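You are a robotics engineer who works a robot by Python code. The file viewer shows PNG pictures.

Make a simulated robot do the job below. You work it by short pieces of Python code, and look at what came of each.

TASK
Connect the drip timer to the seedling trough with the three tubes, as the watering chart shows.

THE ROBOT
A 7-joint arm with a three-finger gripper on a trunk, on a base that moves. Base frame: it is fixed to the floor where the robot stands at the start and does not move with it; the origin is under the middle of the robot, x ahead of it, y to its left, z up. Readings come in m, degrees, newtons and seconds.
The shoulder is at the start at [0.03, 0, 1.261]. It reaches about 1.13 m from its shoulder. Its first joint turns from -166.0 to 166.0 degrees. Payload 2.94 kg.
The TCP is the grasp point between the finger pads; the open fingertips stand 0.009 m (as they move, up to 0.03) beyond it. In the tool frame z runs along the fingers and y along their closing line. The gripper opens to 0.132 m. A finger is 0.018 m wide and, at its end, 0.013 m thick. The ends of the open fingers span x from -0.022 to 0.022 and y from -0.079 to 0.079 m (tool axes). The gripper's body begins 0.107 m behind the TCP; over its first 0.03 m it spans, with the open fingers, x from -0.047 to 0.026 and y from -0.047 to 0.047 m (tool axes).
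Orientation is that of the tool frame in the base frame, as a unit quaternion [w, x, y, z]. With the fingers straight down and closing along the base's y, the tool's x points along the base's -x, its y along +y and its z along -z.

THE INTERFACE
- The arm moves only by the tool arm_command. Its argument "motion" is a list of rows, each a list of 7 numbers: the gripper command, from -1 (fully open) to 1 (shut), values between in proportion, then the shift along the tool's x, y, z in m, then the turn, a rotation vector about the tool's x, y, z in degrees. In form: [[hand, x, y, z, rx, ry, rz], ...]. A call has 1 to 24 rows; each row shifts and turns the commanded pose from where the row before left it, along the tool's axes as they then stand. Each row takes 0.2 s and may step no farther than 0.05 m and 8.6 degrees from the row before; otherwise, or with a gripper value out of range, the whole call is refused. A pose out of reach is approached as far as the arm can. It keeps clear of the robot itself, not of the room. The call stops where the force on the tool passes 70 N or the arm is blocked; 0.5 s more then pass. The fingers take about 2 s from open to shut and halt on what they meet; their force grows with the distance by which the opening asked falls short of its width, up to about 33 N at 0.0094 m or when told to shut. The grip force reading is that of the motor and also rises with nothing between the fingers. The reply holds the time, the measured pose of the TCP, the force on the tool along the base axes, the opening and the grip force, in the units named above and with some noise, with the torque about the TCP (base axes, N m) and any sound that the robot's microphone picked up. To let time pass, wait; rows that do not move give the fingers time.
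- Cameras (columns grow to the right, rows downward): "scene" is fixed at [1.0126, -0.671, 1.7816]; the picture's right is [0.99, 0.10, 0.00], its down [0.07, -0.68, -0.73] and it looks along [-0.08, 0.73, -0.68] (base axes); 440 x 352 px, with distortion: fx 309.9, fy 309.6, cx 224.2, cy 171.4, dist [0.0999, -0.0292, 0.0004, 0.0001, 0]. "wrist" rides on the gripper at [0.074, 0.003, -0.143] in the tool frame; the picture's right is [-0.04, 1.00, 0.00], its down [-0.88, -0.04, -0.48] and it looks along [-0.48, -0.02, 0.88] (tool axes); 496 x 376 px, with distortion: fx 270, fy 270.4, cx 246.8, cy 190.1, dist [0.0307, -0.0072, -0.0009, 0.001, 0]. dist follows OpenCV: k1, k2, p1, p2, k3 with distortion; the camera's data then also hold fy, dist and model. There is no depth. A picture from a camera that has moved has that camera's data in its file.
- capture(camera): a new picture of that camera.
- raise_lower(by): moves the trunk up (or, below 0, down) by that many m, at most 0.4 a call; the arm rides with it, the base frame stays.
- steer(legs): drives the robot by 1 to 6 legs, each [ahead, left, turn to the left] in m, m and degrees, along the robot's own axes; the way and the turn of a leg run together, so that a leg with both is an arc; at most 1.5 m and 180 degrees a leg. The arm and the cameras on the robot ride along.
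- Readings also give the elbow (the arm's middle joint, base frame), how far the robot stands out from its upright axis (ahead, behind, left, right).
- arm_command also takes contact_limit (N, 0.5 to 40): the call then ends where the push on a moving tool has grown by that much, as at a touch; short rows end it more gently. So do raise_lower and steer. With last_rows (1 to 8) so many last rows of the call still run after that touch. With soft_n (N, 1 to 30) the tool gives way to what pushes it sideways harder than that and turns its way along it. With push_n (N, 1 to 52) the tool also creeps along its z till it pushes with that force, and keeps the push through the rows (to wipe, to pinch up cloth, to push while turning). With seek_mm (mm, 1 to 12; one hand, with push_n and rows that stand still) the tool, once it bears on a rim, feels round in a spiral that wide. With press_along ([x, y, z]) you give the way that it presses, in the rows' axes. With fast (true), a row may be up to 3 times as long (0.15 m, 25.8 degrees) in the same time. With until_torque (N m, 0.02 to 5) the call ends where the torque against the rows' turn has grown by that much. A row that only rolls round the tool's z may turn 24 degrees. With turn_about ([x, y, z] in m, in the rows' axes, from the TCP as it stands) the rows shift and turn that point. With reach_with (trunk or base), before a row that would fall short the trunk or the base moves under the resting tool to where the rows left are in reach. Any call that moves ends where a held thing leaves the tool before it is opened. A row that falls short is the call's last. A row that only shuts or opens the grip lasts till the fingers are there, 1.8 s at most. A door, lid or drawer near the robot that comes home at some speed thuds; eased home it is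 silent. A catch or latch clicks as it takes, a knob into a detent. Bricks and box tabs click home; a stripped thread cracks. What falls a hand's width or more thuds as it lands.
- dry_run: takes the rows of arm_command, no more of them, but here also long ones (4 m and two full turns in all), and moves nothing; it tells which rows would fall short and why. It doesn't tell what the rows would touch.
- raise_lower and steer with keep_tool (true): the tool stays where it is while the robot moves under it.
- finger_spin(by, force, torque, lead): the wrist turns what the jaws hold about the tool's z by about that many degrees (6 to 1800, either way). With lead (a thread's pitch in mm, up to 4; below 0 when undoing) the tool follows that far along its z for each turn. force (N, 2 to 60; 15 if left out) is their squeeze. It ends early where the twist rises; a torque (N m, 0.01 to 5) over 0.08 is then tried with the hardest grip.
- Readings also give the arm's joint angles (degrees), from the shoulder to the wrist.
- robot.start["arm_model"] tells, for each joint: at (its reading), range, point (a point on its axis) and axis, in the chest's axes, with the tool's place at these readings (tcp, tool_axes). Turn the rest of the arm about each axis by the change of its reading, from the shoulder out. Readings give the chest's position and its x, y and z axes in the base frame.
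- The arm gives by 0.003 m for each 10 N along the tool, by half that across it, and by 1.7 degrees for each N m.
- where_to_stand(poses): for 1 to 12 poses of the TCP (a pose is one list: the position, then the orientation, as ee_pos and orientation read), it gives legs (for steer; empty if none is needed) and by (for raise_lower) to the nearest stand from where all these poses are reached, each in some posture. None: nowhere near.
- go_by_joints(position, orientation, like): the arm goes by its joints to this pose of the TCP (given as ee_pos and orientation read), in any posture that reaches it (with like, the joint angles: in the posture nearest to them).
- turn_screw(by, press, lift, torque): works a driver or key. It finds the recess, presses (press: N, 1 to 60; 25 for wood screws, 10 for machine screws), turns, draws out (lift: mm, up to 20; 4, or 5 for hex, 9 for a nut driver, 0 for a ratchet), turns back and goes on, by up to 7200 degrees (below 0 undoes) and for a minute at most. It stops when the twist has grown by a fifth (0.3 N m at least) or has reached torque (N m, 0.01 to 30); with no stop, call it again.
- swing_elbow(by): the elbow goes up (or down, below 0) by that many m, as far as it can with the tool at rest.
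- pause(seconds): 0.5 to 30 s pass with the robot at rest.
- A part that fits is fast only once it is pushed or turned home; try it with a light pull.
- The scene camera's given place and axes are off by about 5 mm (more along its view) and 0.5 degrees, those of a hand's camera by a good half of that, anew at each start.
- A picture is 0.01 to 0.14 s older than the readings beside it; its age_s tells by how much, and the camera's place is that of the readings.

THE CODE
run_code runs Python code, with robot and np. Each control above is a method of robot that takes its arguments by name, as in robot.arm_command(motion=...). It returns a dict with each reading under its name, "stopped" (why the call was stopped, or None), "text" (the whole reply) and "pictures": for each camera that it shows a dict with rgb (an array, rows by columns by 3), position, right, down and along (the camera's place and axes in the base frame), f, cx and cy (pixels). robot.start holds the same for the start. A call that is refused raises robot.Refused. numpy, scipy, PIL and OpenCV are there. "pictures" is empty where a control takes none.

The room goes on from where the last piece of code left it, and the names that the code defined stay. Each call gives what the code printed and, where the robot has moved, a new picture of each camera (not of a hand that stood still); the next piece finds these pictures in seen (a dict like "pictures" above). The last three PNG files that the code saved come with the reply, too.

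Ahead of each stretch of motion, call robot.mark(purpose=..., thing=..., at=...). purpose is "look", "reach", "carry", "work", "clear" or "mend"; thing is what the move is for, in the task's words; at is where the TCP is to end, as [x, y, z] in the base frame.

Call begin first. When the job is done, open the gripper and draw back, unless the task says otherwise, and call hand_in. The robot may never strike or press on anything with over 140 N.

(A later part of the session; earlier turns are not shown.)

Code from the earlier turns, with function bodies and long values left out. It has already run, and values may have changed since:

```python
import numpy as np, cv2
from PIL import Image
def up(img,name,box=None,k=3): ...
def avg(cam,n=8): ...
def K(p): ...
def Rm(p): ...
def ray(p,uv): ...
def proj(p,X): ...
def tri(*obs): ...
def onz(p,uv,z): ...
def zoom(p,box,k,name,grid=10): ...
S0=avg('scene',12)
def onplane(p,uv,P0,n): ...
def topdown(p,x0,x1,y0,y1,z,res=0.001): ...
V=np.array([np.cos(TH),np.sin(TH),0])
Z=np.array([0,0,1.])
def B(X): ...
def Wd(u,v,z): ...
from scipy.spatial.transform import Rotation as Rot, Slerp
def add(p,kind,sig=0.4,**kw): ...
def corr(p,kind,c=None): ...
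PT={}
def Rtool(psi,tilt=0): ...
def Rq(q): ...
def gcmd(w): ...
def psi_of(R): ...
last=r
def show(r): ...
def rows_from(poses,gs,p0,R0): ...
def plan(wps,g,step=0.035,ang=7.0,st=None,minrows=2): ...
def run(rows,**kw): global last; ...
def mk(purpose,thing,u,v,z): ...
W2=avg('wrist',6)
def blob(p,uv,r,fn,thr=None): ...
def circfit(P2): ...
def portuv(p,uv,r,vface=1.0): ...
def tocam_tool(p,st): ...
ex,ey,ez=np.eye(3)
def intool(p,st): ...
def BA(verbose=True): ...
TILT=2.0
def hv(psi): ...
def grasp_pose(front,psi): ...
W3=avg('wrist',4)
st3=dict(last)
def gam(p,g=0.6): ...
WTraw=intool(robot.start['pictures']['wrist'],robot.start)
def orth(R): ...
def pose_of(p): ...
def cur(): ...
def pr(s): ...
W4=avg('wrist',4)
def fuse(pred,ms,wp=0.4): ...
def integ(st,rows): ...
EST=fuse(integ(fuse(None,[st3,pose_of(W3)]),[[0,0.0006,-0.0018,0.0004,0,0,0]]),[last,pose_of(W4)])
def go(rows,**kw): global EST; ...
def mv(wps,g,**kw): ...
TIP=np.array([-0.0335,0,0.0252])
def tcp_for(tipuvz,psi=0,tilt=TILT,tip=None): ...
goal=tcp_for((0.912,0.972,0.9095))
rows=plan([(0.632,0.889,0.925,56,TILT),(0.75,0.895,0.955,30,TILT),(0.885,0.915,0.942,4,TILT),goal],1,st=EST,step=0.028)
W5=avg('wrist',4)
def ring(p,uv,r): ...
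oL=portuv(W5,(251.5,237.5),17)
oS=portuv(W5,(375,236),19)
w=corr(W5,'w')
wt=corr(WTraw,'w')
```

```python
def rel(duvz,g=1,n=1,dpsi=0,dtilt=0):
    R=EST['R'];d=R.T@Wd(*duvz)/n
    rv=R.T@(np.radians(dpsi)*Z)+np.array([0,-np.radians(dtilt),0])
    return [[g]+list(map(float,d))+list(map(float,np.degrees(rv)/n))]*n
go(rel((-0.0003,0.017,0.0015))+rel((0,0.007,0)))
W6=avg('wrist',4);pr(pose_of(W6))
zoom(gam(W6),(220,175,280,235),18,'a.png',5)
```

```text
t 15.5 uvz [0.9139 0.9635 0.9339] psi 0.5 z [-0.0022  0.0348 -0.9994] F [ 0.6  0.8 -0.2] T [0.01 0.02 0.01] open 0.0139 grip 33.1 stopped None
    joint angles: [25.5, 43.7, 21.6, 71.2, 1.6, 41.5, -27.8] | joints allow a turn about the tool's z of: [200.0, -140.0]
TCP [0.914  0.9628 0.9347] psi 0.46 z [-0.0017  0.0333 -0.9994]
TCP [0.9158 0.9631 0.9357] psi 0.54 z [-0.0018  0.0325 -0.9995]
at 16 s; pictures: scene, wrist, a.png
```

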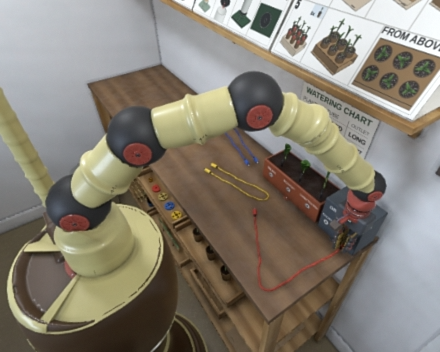

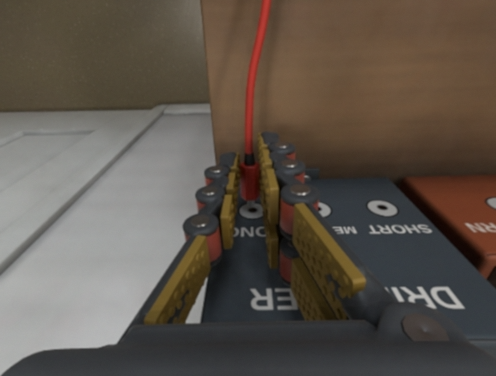

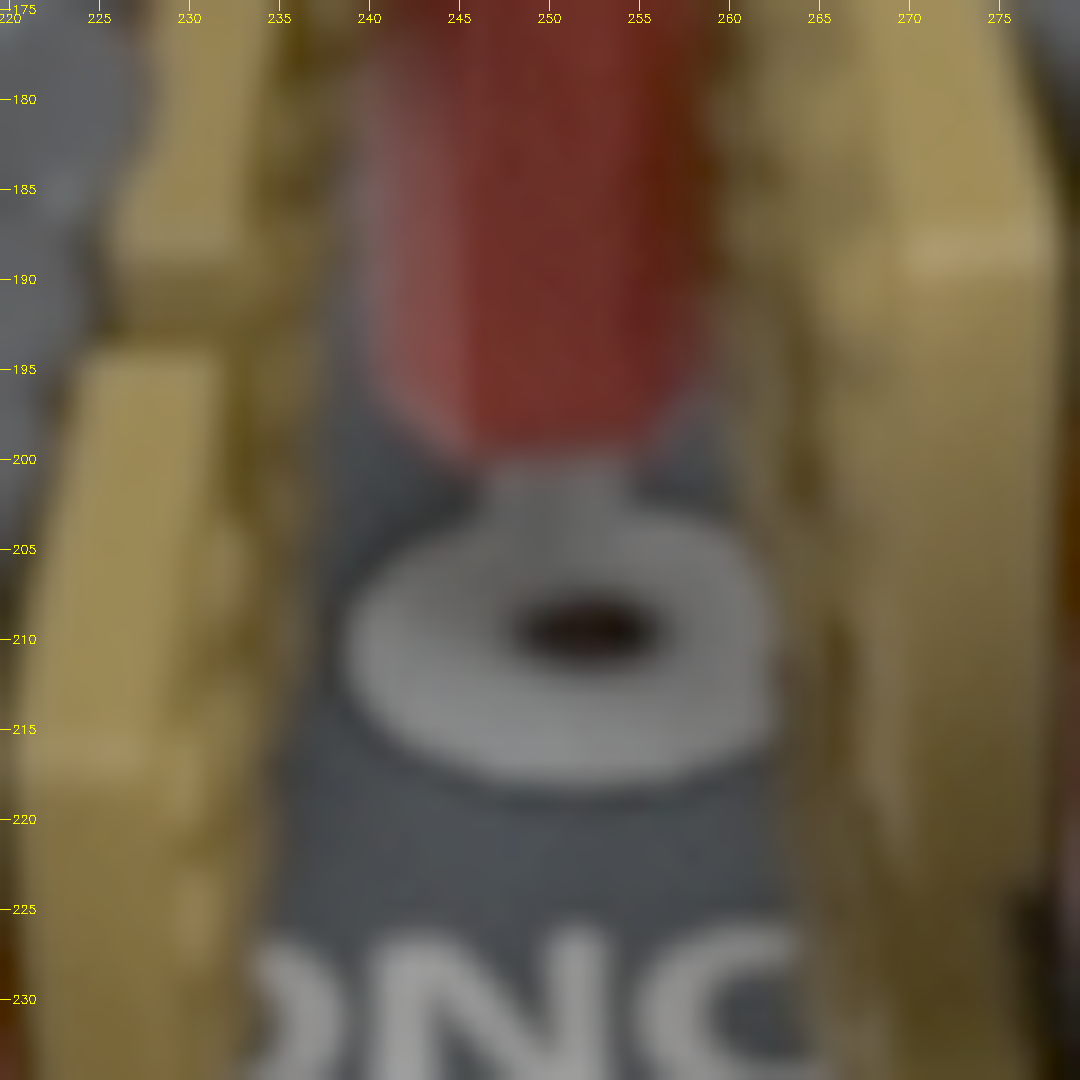

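```python
mk('work','red tube, first plug, into the LONG outlet',0.912,0.975,0.9346)
go(rel((-0.0011,0.001,0))+rel((0,0.012,0),n=4),contact_limit=4)
W7=avg('wrist',4);pr(pose_of(W7))
zoom(gam(W7),(220,155,280,225),16,'a.png',5)
```

```text
t 16.9 uvz [0.9127 0.9677 0.9334] psi 0.5 z [-0.0022  0.0348 -0.9994] F [ 1.   2.  -0.9] T [ 0.05 -0.02 -0.03] open 0.0139 grip 32.7 stopped stopped in row 4: the force on the tool changed by as much as was asked; the commanded pose now lies on the row's line, as far along as the tool got
    joint angles: [25.1, 44.1, 21.3, 70.6, 1.6, 41.7, -27.4] | joints allow a turn about the tool's z of: [200.0, -140.0] | stopped in row 4: the force on the tool changed by as much as was asked; the commanded pose now lies on the row's line, as far along as the tool got
TCP [0.9123 0.9677 0.9347] psi 0.49 z [-0.0023  0.0352 -0.9994]
TCP [0.912  0.9678 0.9359] psi 0.52 z [-0.0023  0.0355 -0.9994]
at 17 s; pictures: scene, wrist, a.png
```

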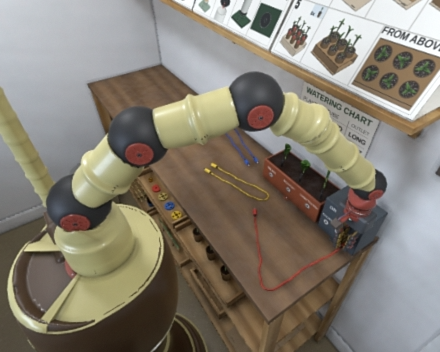

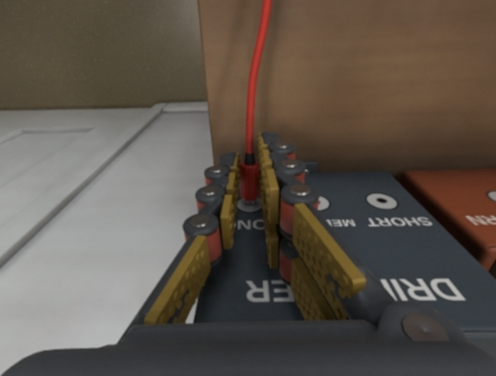

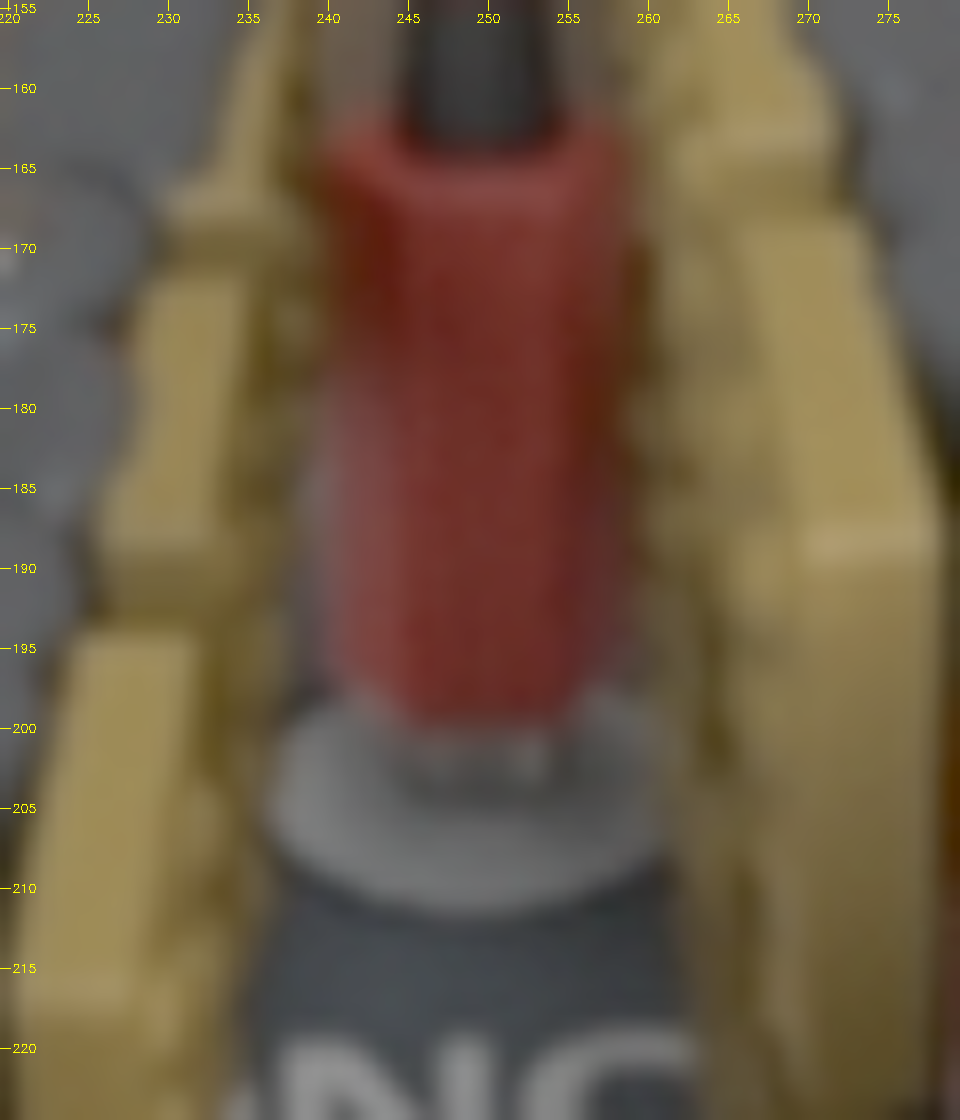

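```python
go(rel((0,0.0105,0),n=5),contact_limit=20)
W8=avg('wrist',4);pr(pose_of(W8))
zoom(gam(W8),(220,155,280,225),16,'a.png',5)
```

```text
t 18.3 uvz [0.9107 0.9714 0.9322] psi 0.1 z [-0.0057  0.0192 -0.9998] F [  3.4 -15.7   1.5] T [-0.31 -0.08 -0.09] open 0.0139 grip 33.1 stopped None
    joint angles: [24.7, 45.8, 20.6, 68.9, 1.0, 43.5, -26.3] | joints allow a turn about the tool's z of: [190.0, -140.0]
TCP [0.9118 0.9733 0.9326] psi 0.24 z [-0.0042  0.0239 -0.9997]
TCP [0.9124 0.9709 0.9313] psi 0.17 z [-0.0044  0.0188 -0.9998]
at 18 s; pictures: scene, wrist, a.png
```

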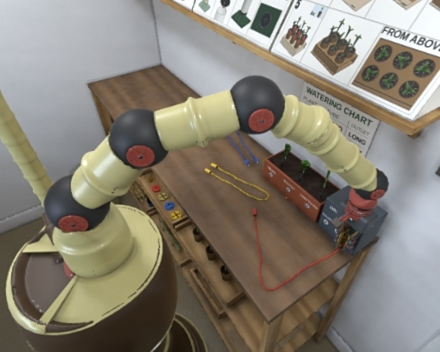

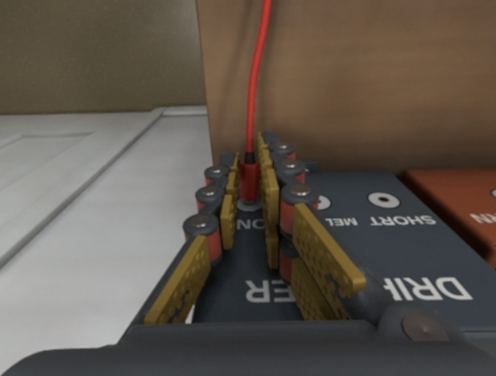

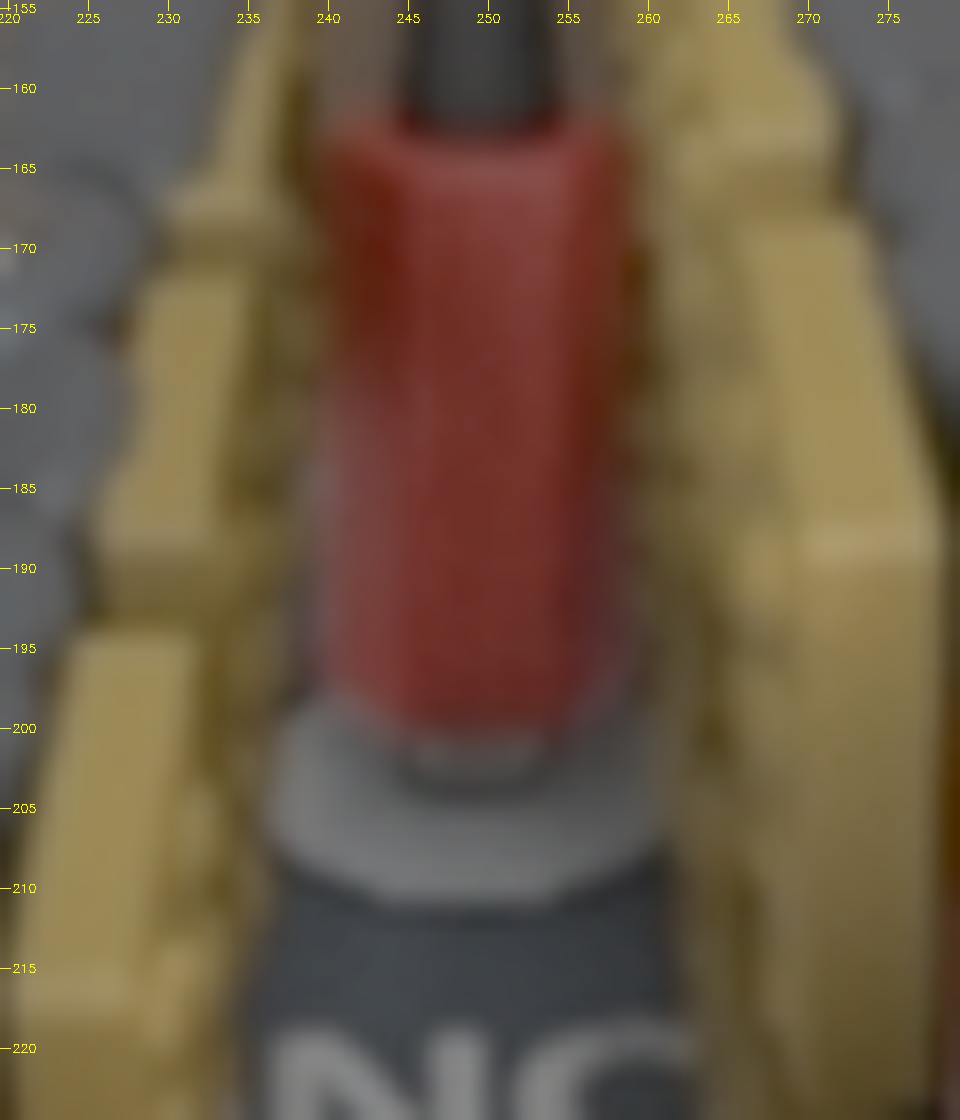

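```python
W8=avg('wrist',24)
def stretch(p,box,lo,hi):
    return dict(rgb=np.clip((p['rgb'].astype(float)-lo)/(hi-lo)*255,0,255).astype(np.uint8))
ims=[]
for p in (W5,W6,W7,W8):
    a=p['rgb'][190:222,234:266].astype(float);a=np.clip((a-a.min())/(np.percentile(a,99)-a.min()),0,1)*255
    ims.append(cv2.resize(a.astype(np.uint8),None,fx=12,fy=12,interpolation=cv2.INTER_LANCZOS4))
Image.fromarray(np.hstack(ims)).save('a.png')
for nm,p in (('5',W5),('6',W6),('7',W7),('8',W8)):
    print(nm,p['rgb'][197:220,248:252,1].mean(1).round())
print(W8['rgb'][198:213,236:263,1])
S8=avg('scene',8);zoom(gam(S8,0.7),(315,195,385,265),14,'b.png',10)
```

```text
5 [20. 21. 29. 48. 66. 73. 74. 73. 70. 66. 57. 49. 47. 48. 48. 48. 47. 47.
 47. 46. 46. 45. 44.]
6 [17. 17. 21. 34. 45. 48. 48. 49. 50. 49. 43. 30. 18. 18. 33. 56. 75. 84.
 88. 92. 86. 55. 32.]
7 [14. 14. 17. 25. 34. 35. 33. 31. 37. 49. 56. 59. 62. 63. 54. 34. 28. 30.
 31. 32. 31. 32. 41.]
8 [14. 14. 14. 19. 27. 32. 30. 27. 38. 52. 58. 61. 65. 61. 38. 23. 26. 28.
 28. 28. 28. 30. 42.]
[[36 28 23 31 40 41 36 29 24 19 16 14 14 13 14 13 13 13 13 14 19 23 24 22
  25 31 35]
 [34 30 36 47 49 47 42 36 29 21 16 15 14 14 14 14 14 14 14 17 21 24 24 25
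  30 34 36]
 [36 41 52 56 53 48 44 40 34 26 23 21 18 19 20 20 21 19 17 19 22 23 25 29
  33 36 37]
 [40 49 60 60 54 49 45 41 36 31 32 30 27 26 27 28 29 25 20 21 24 26 28 31
  35 38 37]
 [45 53 64 64 58 53 47 42 35 30 35 35 32 31 31 32 32 26 22 25 27 28 30 33
  36 39 38]
 [46 56 67 68 63 57 51 45 37 28 30 31 30 30 30 30 28 24 25 29 30 31 33 35
  38 40 39]
 [46 59 69 70 65 60 55 50 44 36 31 28 27 27 27 27 28 29 32 33 34 35 36 37
  39 40 40]
 [48 62 70 70 65 61 58 56 52 48 44 41 39 37 37 38 38 39 39 38 38 39 39 40
  40 40 40]
 [44 59 69 71 68 65 62 61 60 57 54 54 53 53 52 50 49 47 46 44 43 43 42 42
  40 37 38]
 [38 49 63 70 70 69 67 66 64 62 61 60 59 59 58 56 55 53 51 49 47 46 44 40
  34 29 34]
 [36 33 46 59 65 69 70 70 68 67 65 64 62 62 61 60 59 58 55 52 49 45 40 31
  22 20 30]
 [39 27 28 37 48 58 65 68 71 70 69 67 66 66 65 64 63 61 56 49 44 34 26 19
  15 16 25]
 [40 29 24 25 28 35 43 54 63 66 64 63 62 61 61 60 59 56 47 34 26 20 17 16
  15 16 22]
 [38 29 27 27 25 24 26 33 40 41 40 40 39 38 37 37 37 35 29 20 18 18 18 18
  16 18 24]
 [35 28 28 29 28 28 28 28 28 27 26 25 24 23 22 23 23 24 22 21 21 21 20 18
  17 19 24]]
at 18 s; pictures: a.png, b.png
```

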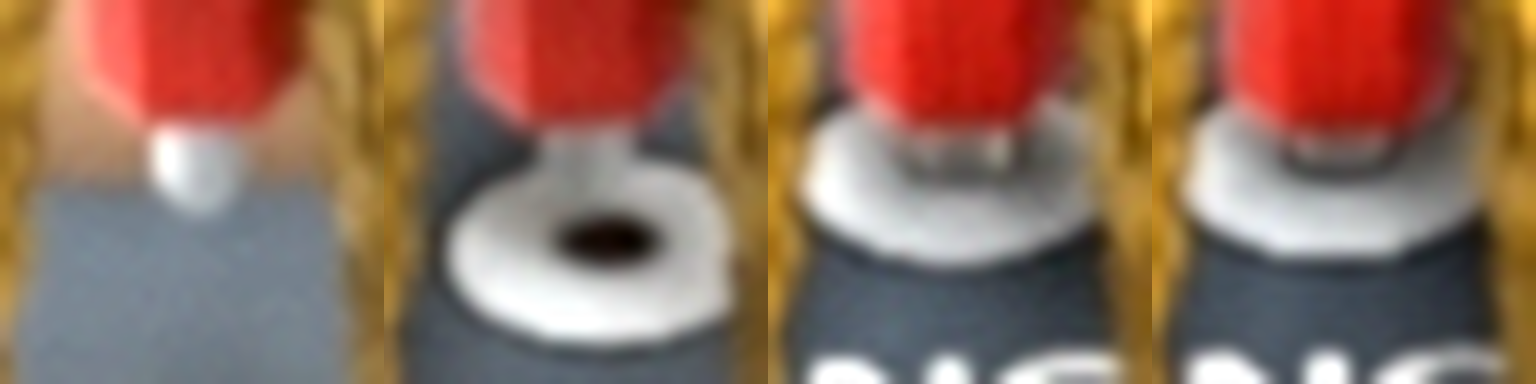

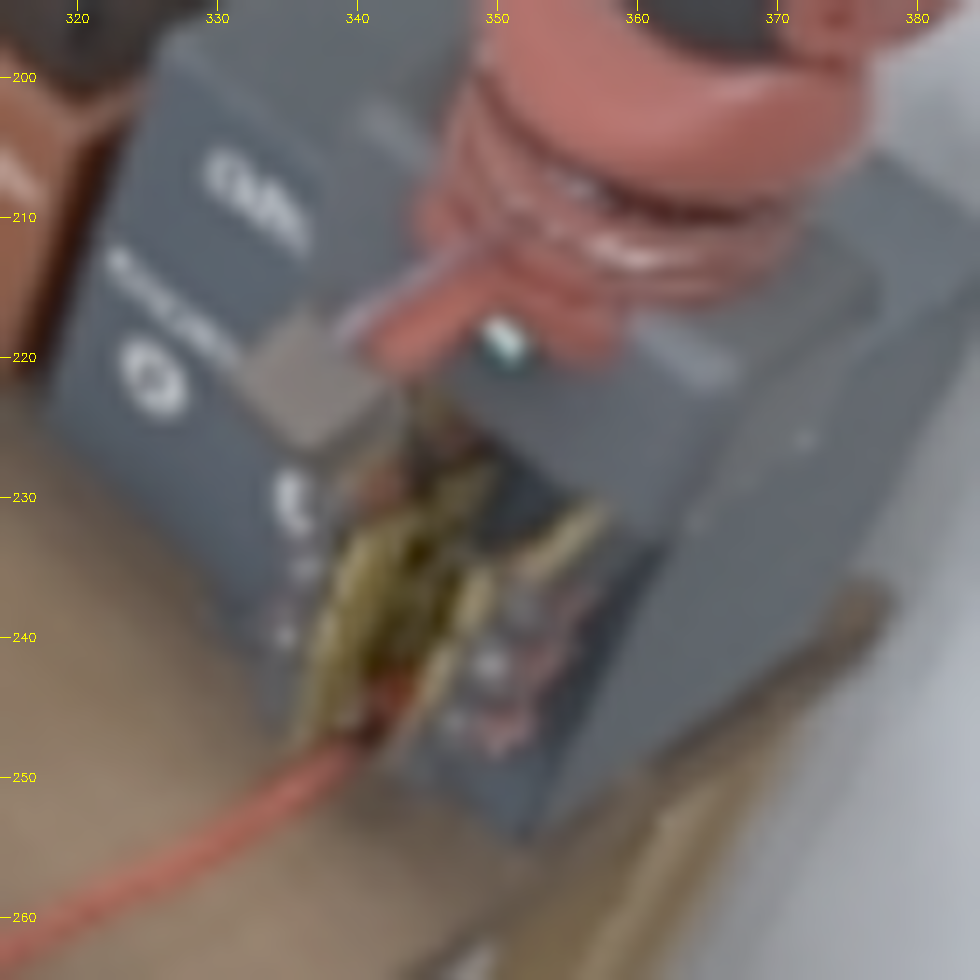

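```python
go(rel((0.0028,0.008,0.001),n=4,dtilt=0.6),contact_limit=14)
W9=avg('wrist',6);pr(pose_of(W9))
zoom(gam(W9),(220,155,280,225),16,'a.png',5)
```

```text
t 19.4 uvz [0.9124 0.9751 0.9293] psi 0.1 z [-0.009   0.0161 -0.9998] F [ -0.8 -21.7  -1.5] T [-0.58  0.03  0.  ] open 0.0139 grip 32.6 stopped None
    joint angles: [24.7, 47.2, 20.1, 67.5, 1.3, 44.5, -26.4] | joints allow a turn about the tool's z of: [190.0, -140.0]
TCP [0.913  0.9771 0.9311] psi 0.19 z [-0.0075  0.0211 -0.9998]
TCP [0.9123 0.9757 0.9307] psi 0.23 z [-0.0087  0.0147 -0.9999]
at 19 s; pictures: scene, wrist, a.png
```

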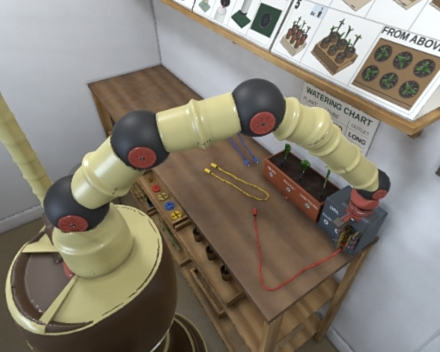

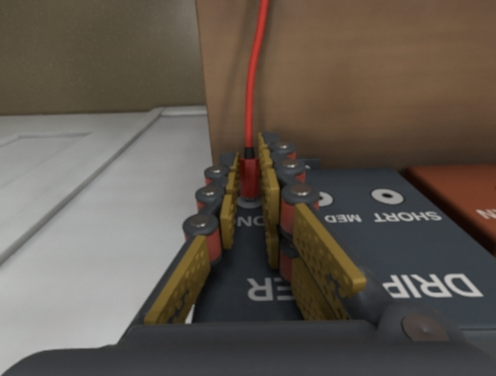

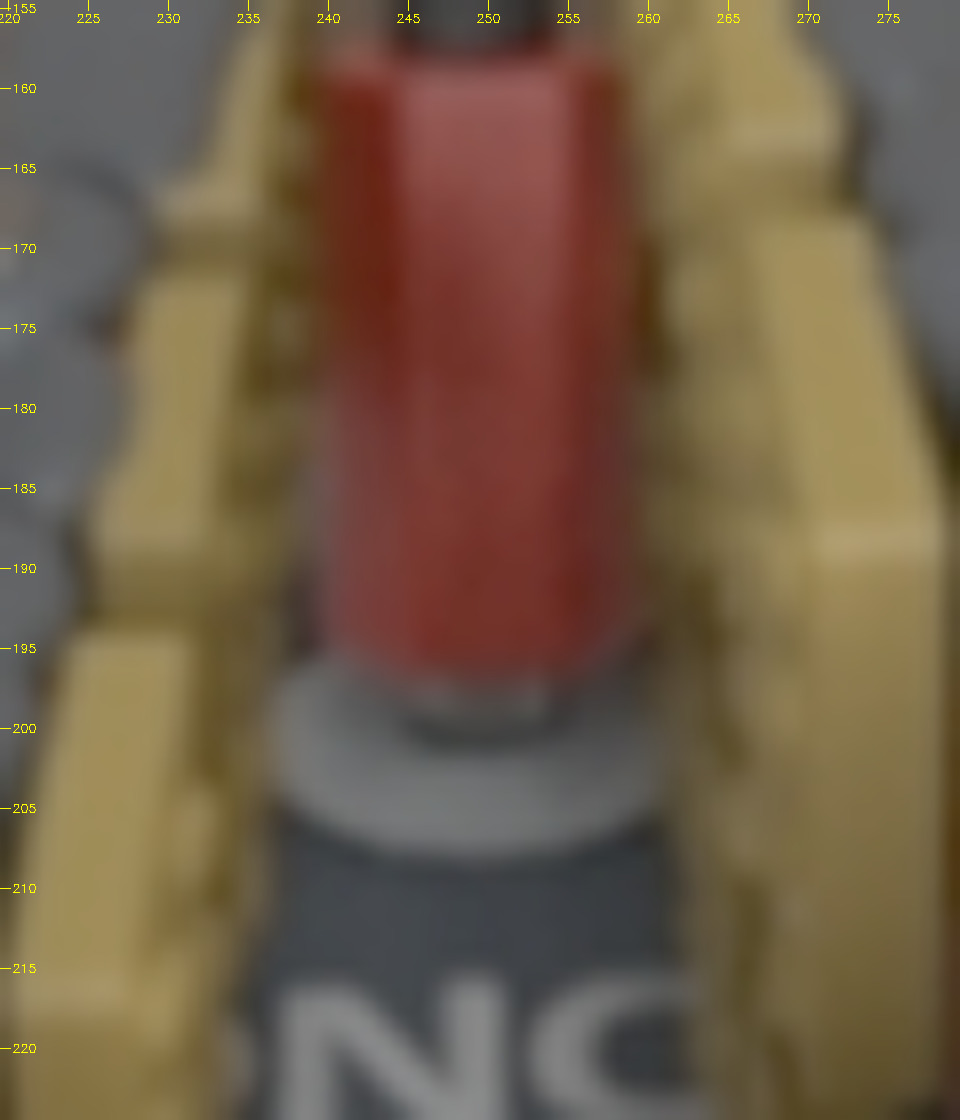

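```python
mk('mend','red tube, first plug',0.912,0.972,0.936)
go(rel((-0.002,-0.0115,0.0),n=4,dtilt=-0.4))
W10=avg('wrist',8);pr(pose_of(W10))
zoom(gam(W10),(220,140,280,220),14,'a.png',5)
```

```text
t 20.6 uvz [0.9118 0.975  0.9329] psi 0.2 z [-0.0003  0.0342 -0.9994] F [ 0.  -0.1 -5.1] T [-0.15  0.01  0.01] open 0.0139 grip 33.3 stopped None
    joint angles: [24.9, 45.0, 21.0, 69.6, 1.4, 42.3, -26.6] | joints allow a turn about the tool's z of: [200.0, -140.0]
TCP [0.9114 0.9719 0.9325] psi 0.22 z [-0.0033  0.0269 -0.9996]
TCP [0.9112 0.974  0.9333] psi 0.23 z [-0.0029  0.0305 -0.9995]
at 21 s; pictures: scene, wrist, a.png
```

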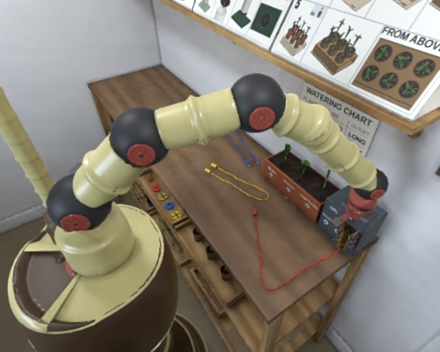

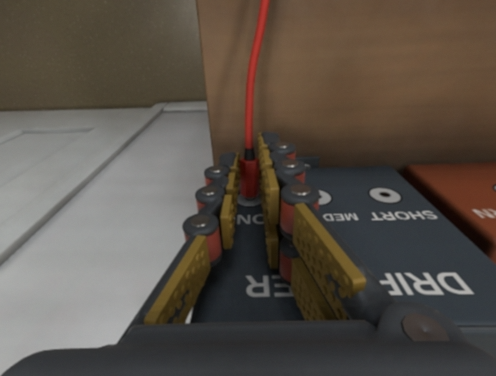

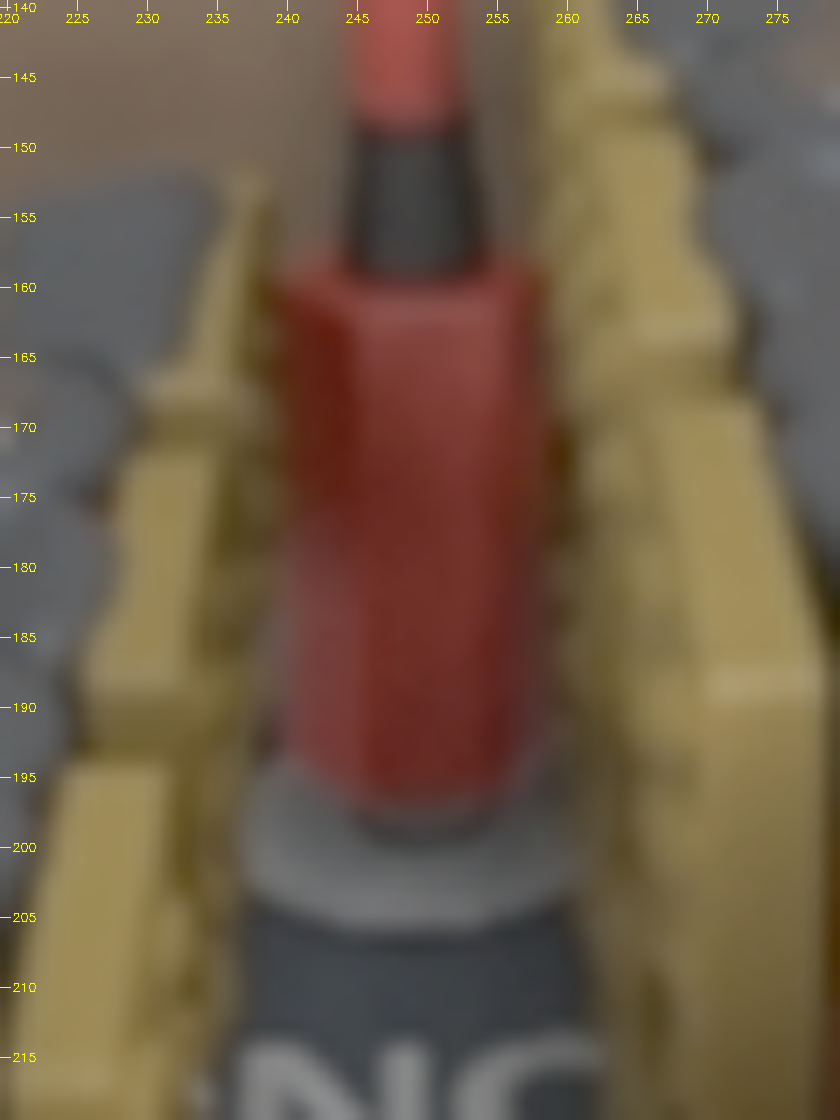

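```python
CZV,CUV,CVV,CZZ,CUU=0.22e-3,0.08e-3,0.43e-3,0.45e-3,0.35e-3
def Fb(r_): return B(r_['wrist_force'])
def brief(r_):
    ex=[l for l in r_['text'].split('\n') if 'sound' in l.lower() or 'click' in l.lower() or 'stopped' in l.lower()]
    print('t',r_['clock'],B(r_['ee_pos']),'F',Fb(r_).round(1),'T',B(r_['wrist_torque']).round(2),r_['opening'],ex)
def step(rows,**kw):
    global last,EST
    last=robot.arm_command(motion=rows,**kw);EST=integ(EST,rows);brief(last);return last
mk('work','red tube, first plug, into the LONG outlet',0.912,0.977,0.9346)
step(rel((0,0.0015,0.0014)))
step(rel((0.0003,0.002,-0.0004)))
W11=avg('wrist',8);pr(pose_of(W11))
zoom(gam(W11),(220,140,280,220),14,'a.png',5)
```

```text
t 21.1 [0.9124 0.9736 0.9329] F [-0.8 -2.  -6.6] T [-0.27  0.02  0.04] 0.0139 []
t 21.5 [0.9124 0.9737 0.9332] F [-0.4 -7.  -5.3] T [-0.42  0.   -0.03] 0.0139 []
TCP [0.9114 0.9751 0.9341] psi 0.14 z [-0.0047  0.0231 -0.9997]
at 22 s; pictures: scene, wrist, a.png
```

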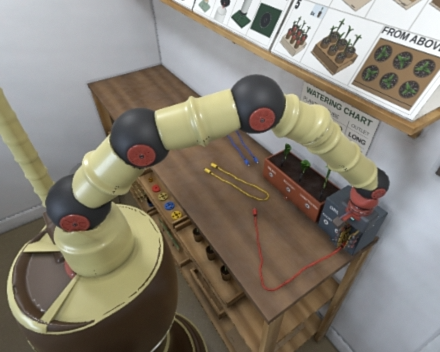

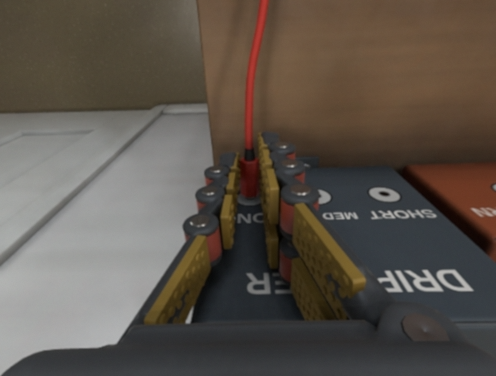

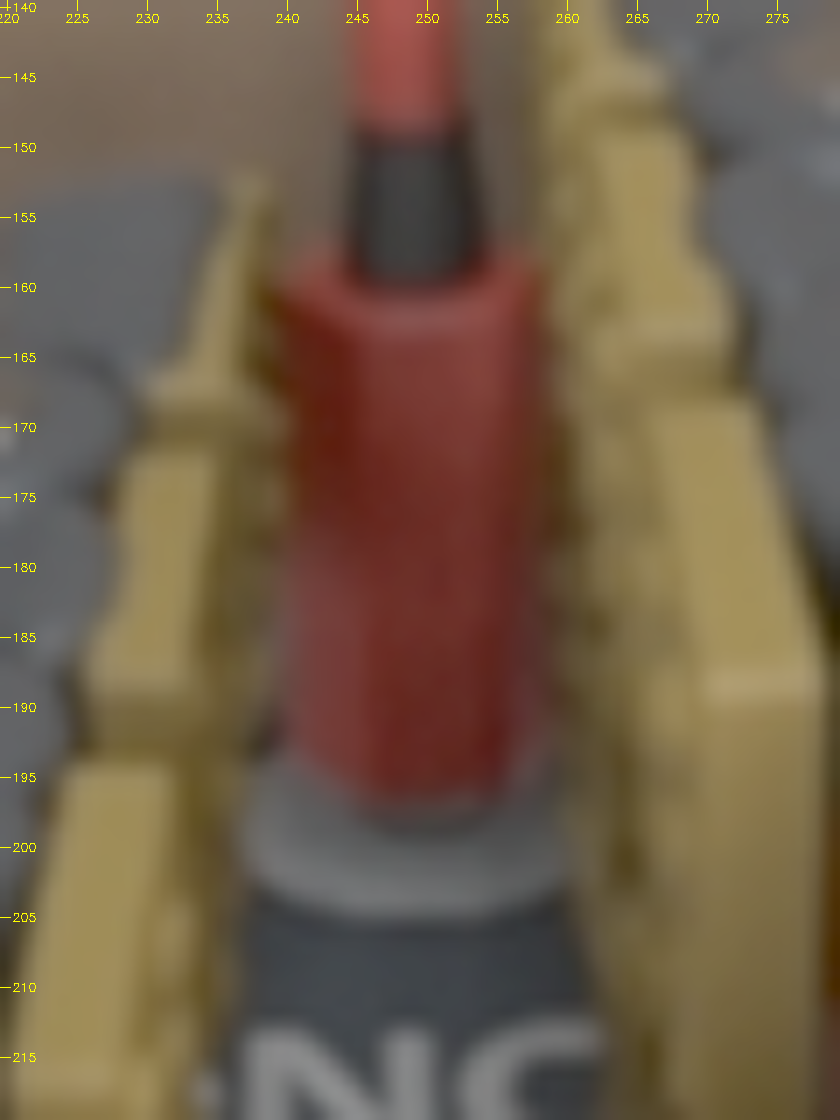

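```python
step(rel((0.0,0.0,-0.0018))+rel((0,0,0),n=2))
W12=avg('wrist',8);pr(pose_of(W12))
zoom(gam(W12),(220,140,280,220),14,'a.png',5)
```

```text
t 22.2 [0.9123 0.9738 0.9332] F [-0.5 -8.8 -2.9] T [-0.3  -0.01  0.02] 0.0139 []
TCP [0.9128 0.9747 0.9351] psi 0.05 z [-0.003   0.0271 -0.9996]
at 22 s; pictures: scene, wrist, a.png
```

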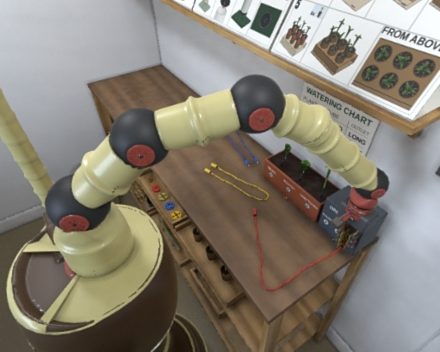

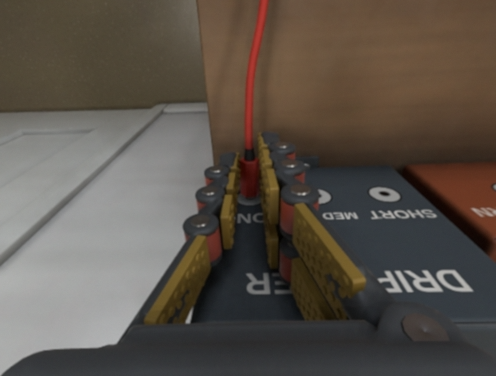

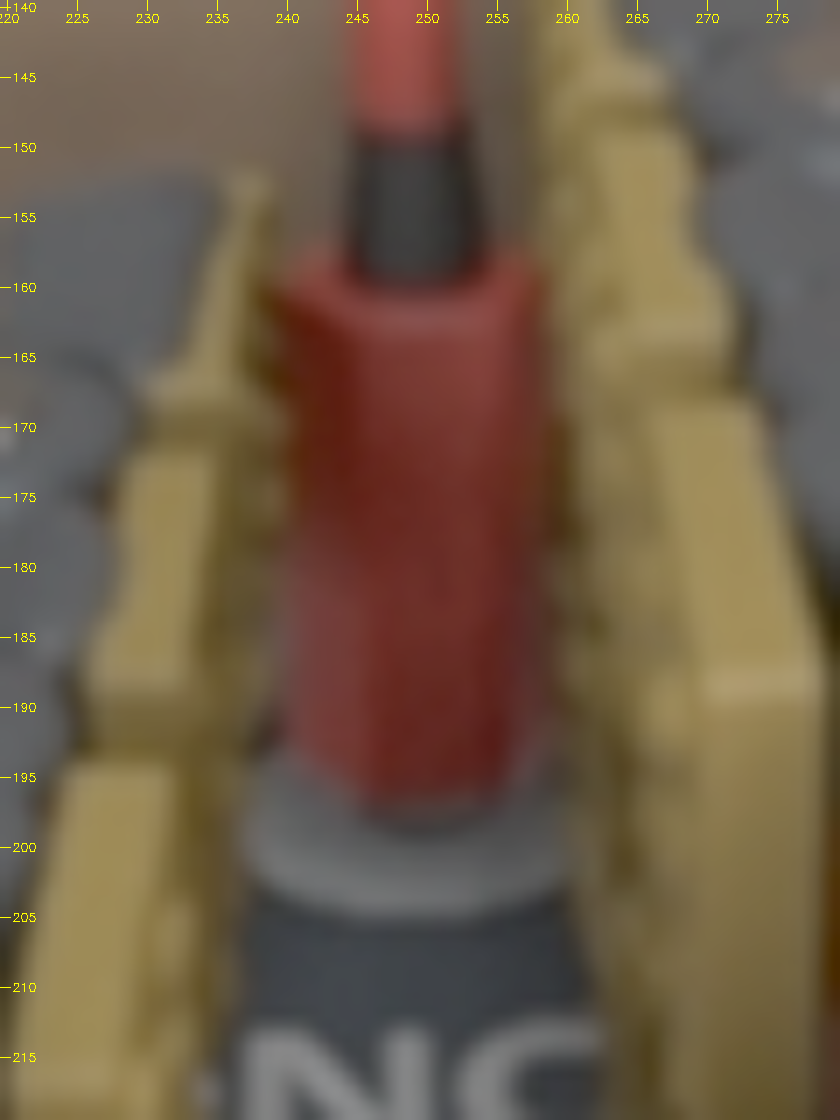

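```python
step(rel((-0.0005,-0.0055,-0.0036),n=2)+rel((0,0,0),n=2))
W13=avg('wrist',8);pr(pose_of(W13))
zoom(gam(W13),(220,140,280,220),14,'a.png',5)
```

```text
t 23.4 [0.9126 0.9737 0.9326] F [-5.2 -0.2  4.4] T [0.1  0.09 0.12] 0.0139 []
TCP [0.9132 0.9754 0.9334] psi 0.57 z [-0.0057  0.0444 -0.999 ]
at 23 s; pictures: scene, wrist, a.png
```

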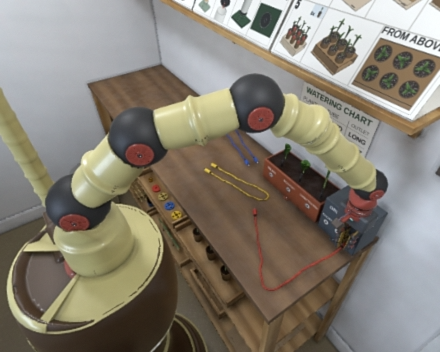

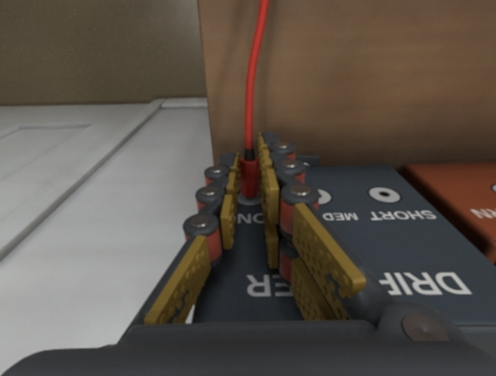

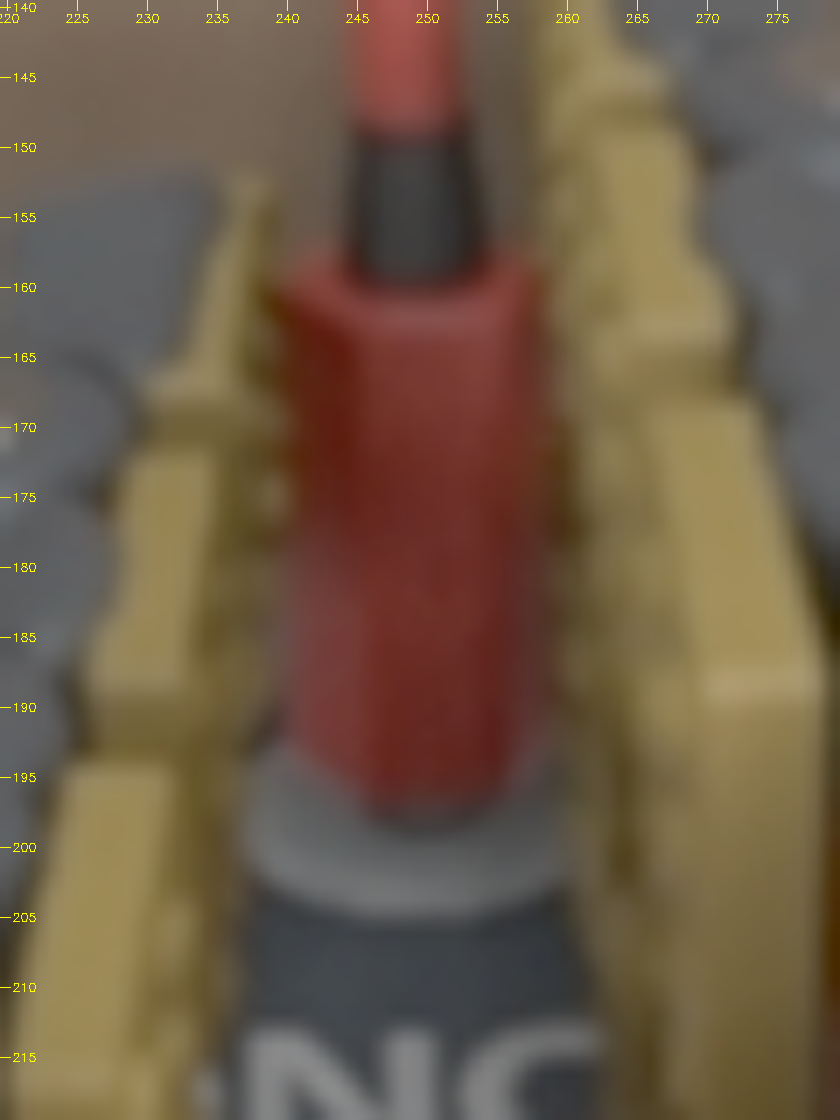

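```python
def Cmat(p):
    b=B(p);d=np.array([b[0]-0.612,b[1]-0.32,0]);er=d/np.linalg.norm(d);et=np.array([er[1],-er[0],0]);Q=np.stack([er,et,Z],1)
    return Q@np.array([[.49,0,.27],[0,.24,0],[.27,0,.36]])@Q.T*1e-3
def toF(Ft,gain=1.0,hold=2,g=1):
    d=-Cmat(EST['ee_pos'])@(np.array(Ft)-Fb(last))*gain
    return rel(tuple(d),g=g)+rel((0,0,0),n=hold,g=g)[:hold] if hold else rel(tuple(d),g=g)
step(toF((0,3,0)))
W14=avg('wrist',8);pr(pose_of(W14))
zoom(gam(W14),(220,140,280,220),14,'a.png',5)
```

```text
t 24.0 [0.9125 0.9737 0.9325] F [0.1 2.8 2.2] T [ 0.08  0.02 -0.01] 0.0139 []
TCP [0.9125 0.9745 0.9339] psi 0.44 z [-0.0017  0.0471 -0.9989]
at 24 s; pictures: scene, wrist, a.png
```

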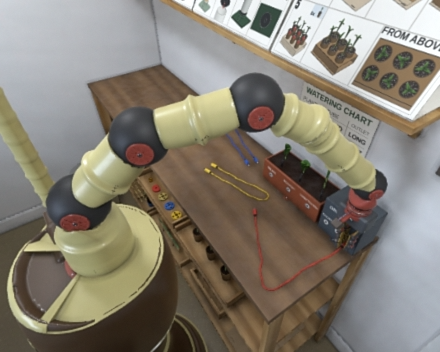

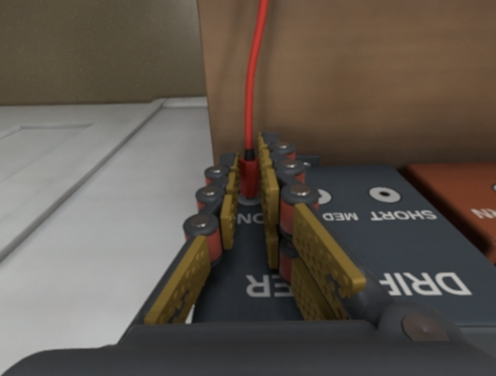

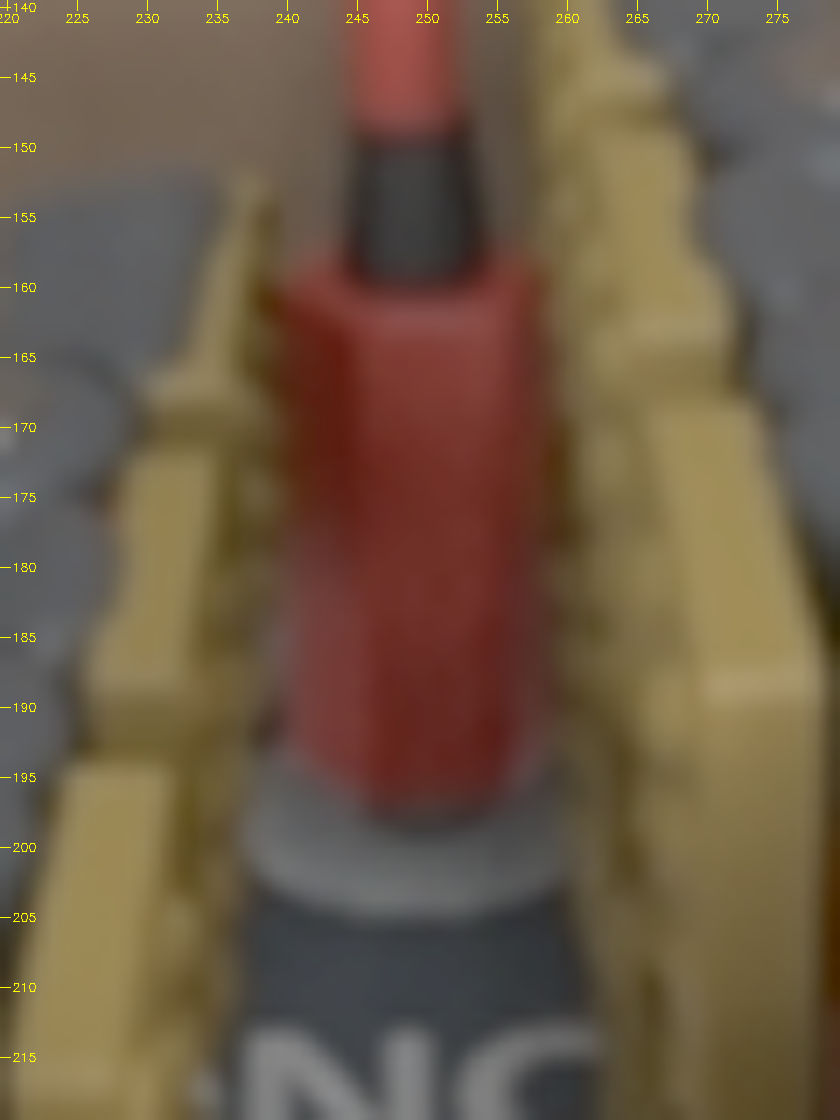

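```python
mk('mend','red tube, first plug',0.912,0.968,0.929)
G1=gcmd(0.021)
step([[G1,0,0,0,0,0,0]]+rel((0,-0.0038,-0.003),g=G1,n=1))
W15=avg('wrist',12);pr(pose_of(W15));S15=avg('scene',12)
zoom(gam(W15),(220,140,280,220),14,'a.png',5)
zoom(gam(S15,0.7),(325,220,365,260),22,'b.png',5)
```

```text
t 26.0 [0.9109 0.9667 0.9286] F [ 0.2 -0.7  0.5] T [ 0.01  0.02 -0.02] 0.0202 []
TCP [0.9125 0.967  0.9293] psi 0.32 z [-0.0068  0.0395 -0.9992]
at 26 s; pictures: scene, wrist, a.png, b.png
```

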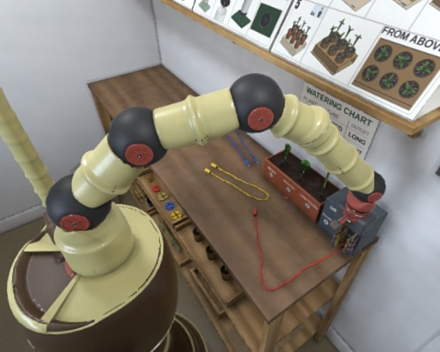

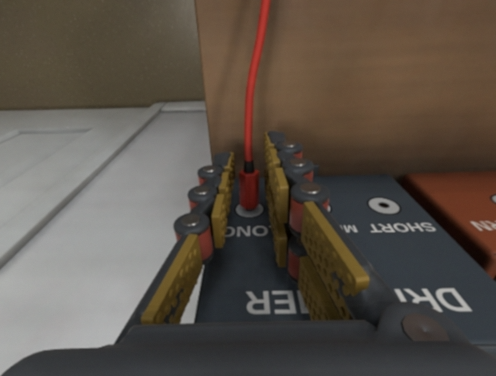

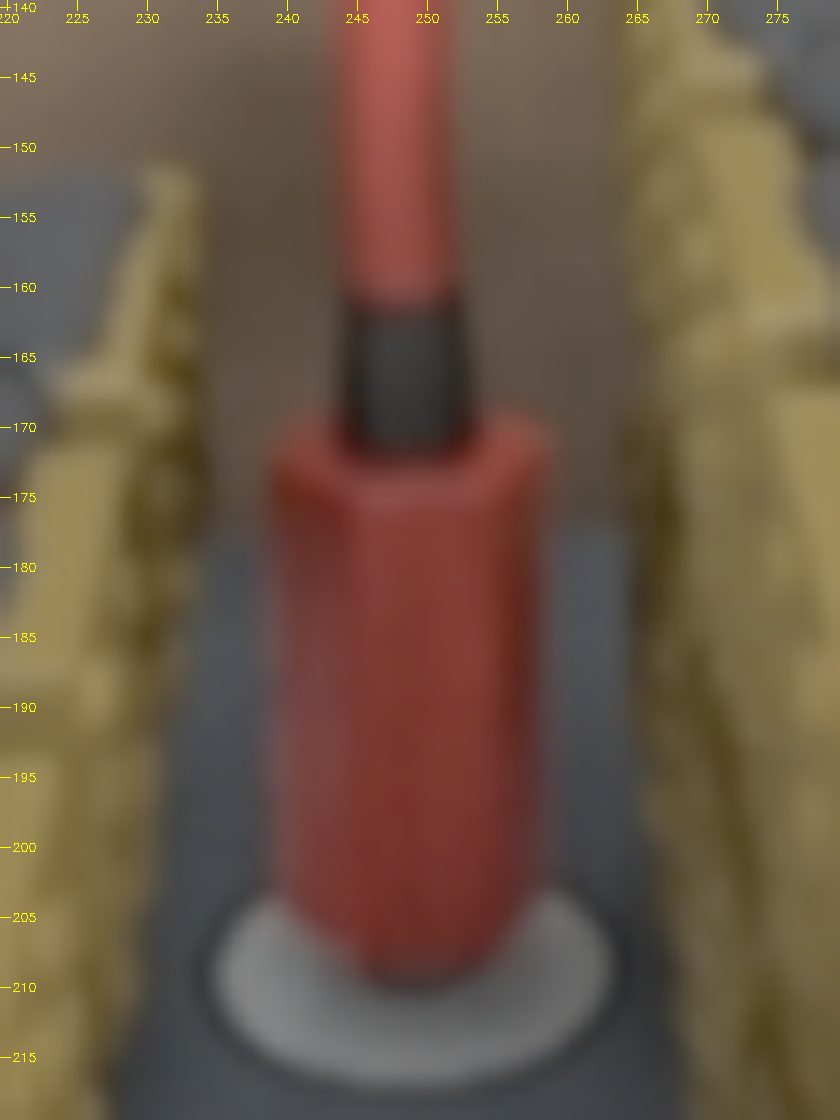

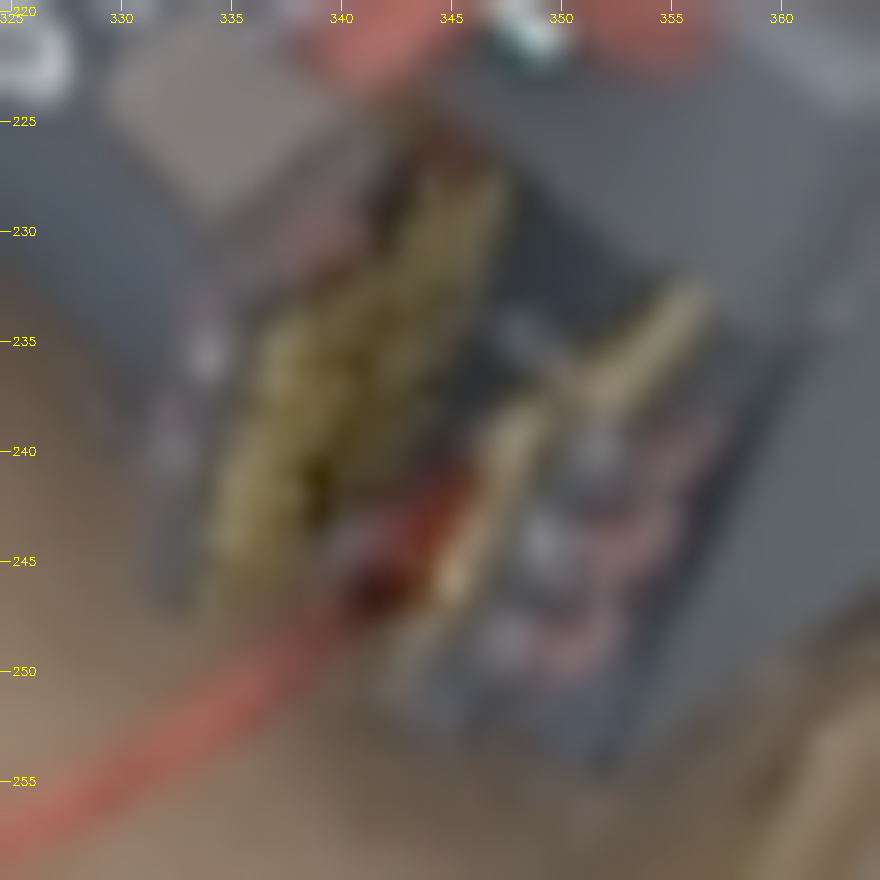

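```python
EST=fuse(None,[last,pose_of(W15)])
step([[G1,-0.0015,-0.0005,0,0,0,0],[1,0,0,0,0,0,0],[1,0,0,0,0,0,0]])
def edges(p):
    """rows of the plug body's front top edge and of the ring's far edge, along the middle"""
    a=p['rgb'][:,247:253].astype(float).mean(1)
    sat=(a.max(1)-a.min(1))/(a.sum(1)/3+8);ref=np.median(sat[180:190])
    y=185
    while y<230 and sat[y]>ref/2: y+=1
    f=y-1+(sat[y-1]-ref/2)/(sat[y-1]-sat[y])
    g=a[:,1];d=np.diff(g);lo=y+1;k=lo+np.argmin(d[lo:lo+14]);ks=np.arange(k-1,k+2);w=np.maximum(-d[ks],0)
    return round(float(f),2),round(float((ks*w).sum()/w.sum()+.5),2)
def look(n=3):
    p=avg('wrist',n);e=edges(p);print('   front',e[0],'ring',e[1],'diff %.2f'%(e[1]-e[0]));return p
print([edges(p) for p in (W7,W8,W9,W10,W11,W12,W14,W15)])
p=look()
mk('work','red tube, first plug, into the LONG outlet',0.912,0.974,0.929)
for f in (7,12,16):
    step(toF((0,-f,0),hold=1));p=look()
W16=avg('wrist',8)
zoom(gam(W16),(220,140,280,220),14,'a.png',5)
```

```text
t 27.2 [0.9123 0.9688 0.9289] F [-0.  -0.8 -1.1] T [-0.05 -0.03  0.03] 0.0137 []
[(199.9, 211.37), (200.32, 210.75), (196.96, 207.68), (196.8, 205.76), (196.66, 204.91), (196.71, 204.89), (196.89, 204.85), (208.86, 216.8)]
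   front 207.29 ring 215.44 diff 8.15
t 27.8 [0.9123 0.969  0.929 ] F [-0.2 -3.3 -0.3] T [-0.06 -0.01 -0.01] 0.0137 []
   front 207.29 ring 215.44 diff 8.15
t 28.3 [0.9124 0.9691 0.9294] F [ 0.6 -8.1 -1.2] T [-0.25  0.02  0.03] 0.0137 []
   front 207.34 ring 215.32 diff 7.98
t 29.0 [0.9124 0.9724 0.9306] F [-4.1 -9.9 -1.4] T [-0.28  0.07  0.15] 0.0137 []
   front 206.15 ring 210.72 diff 4.57
at 29 s; pictures: scene, wrist, a.png
```

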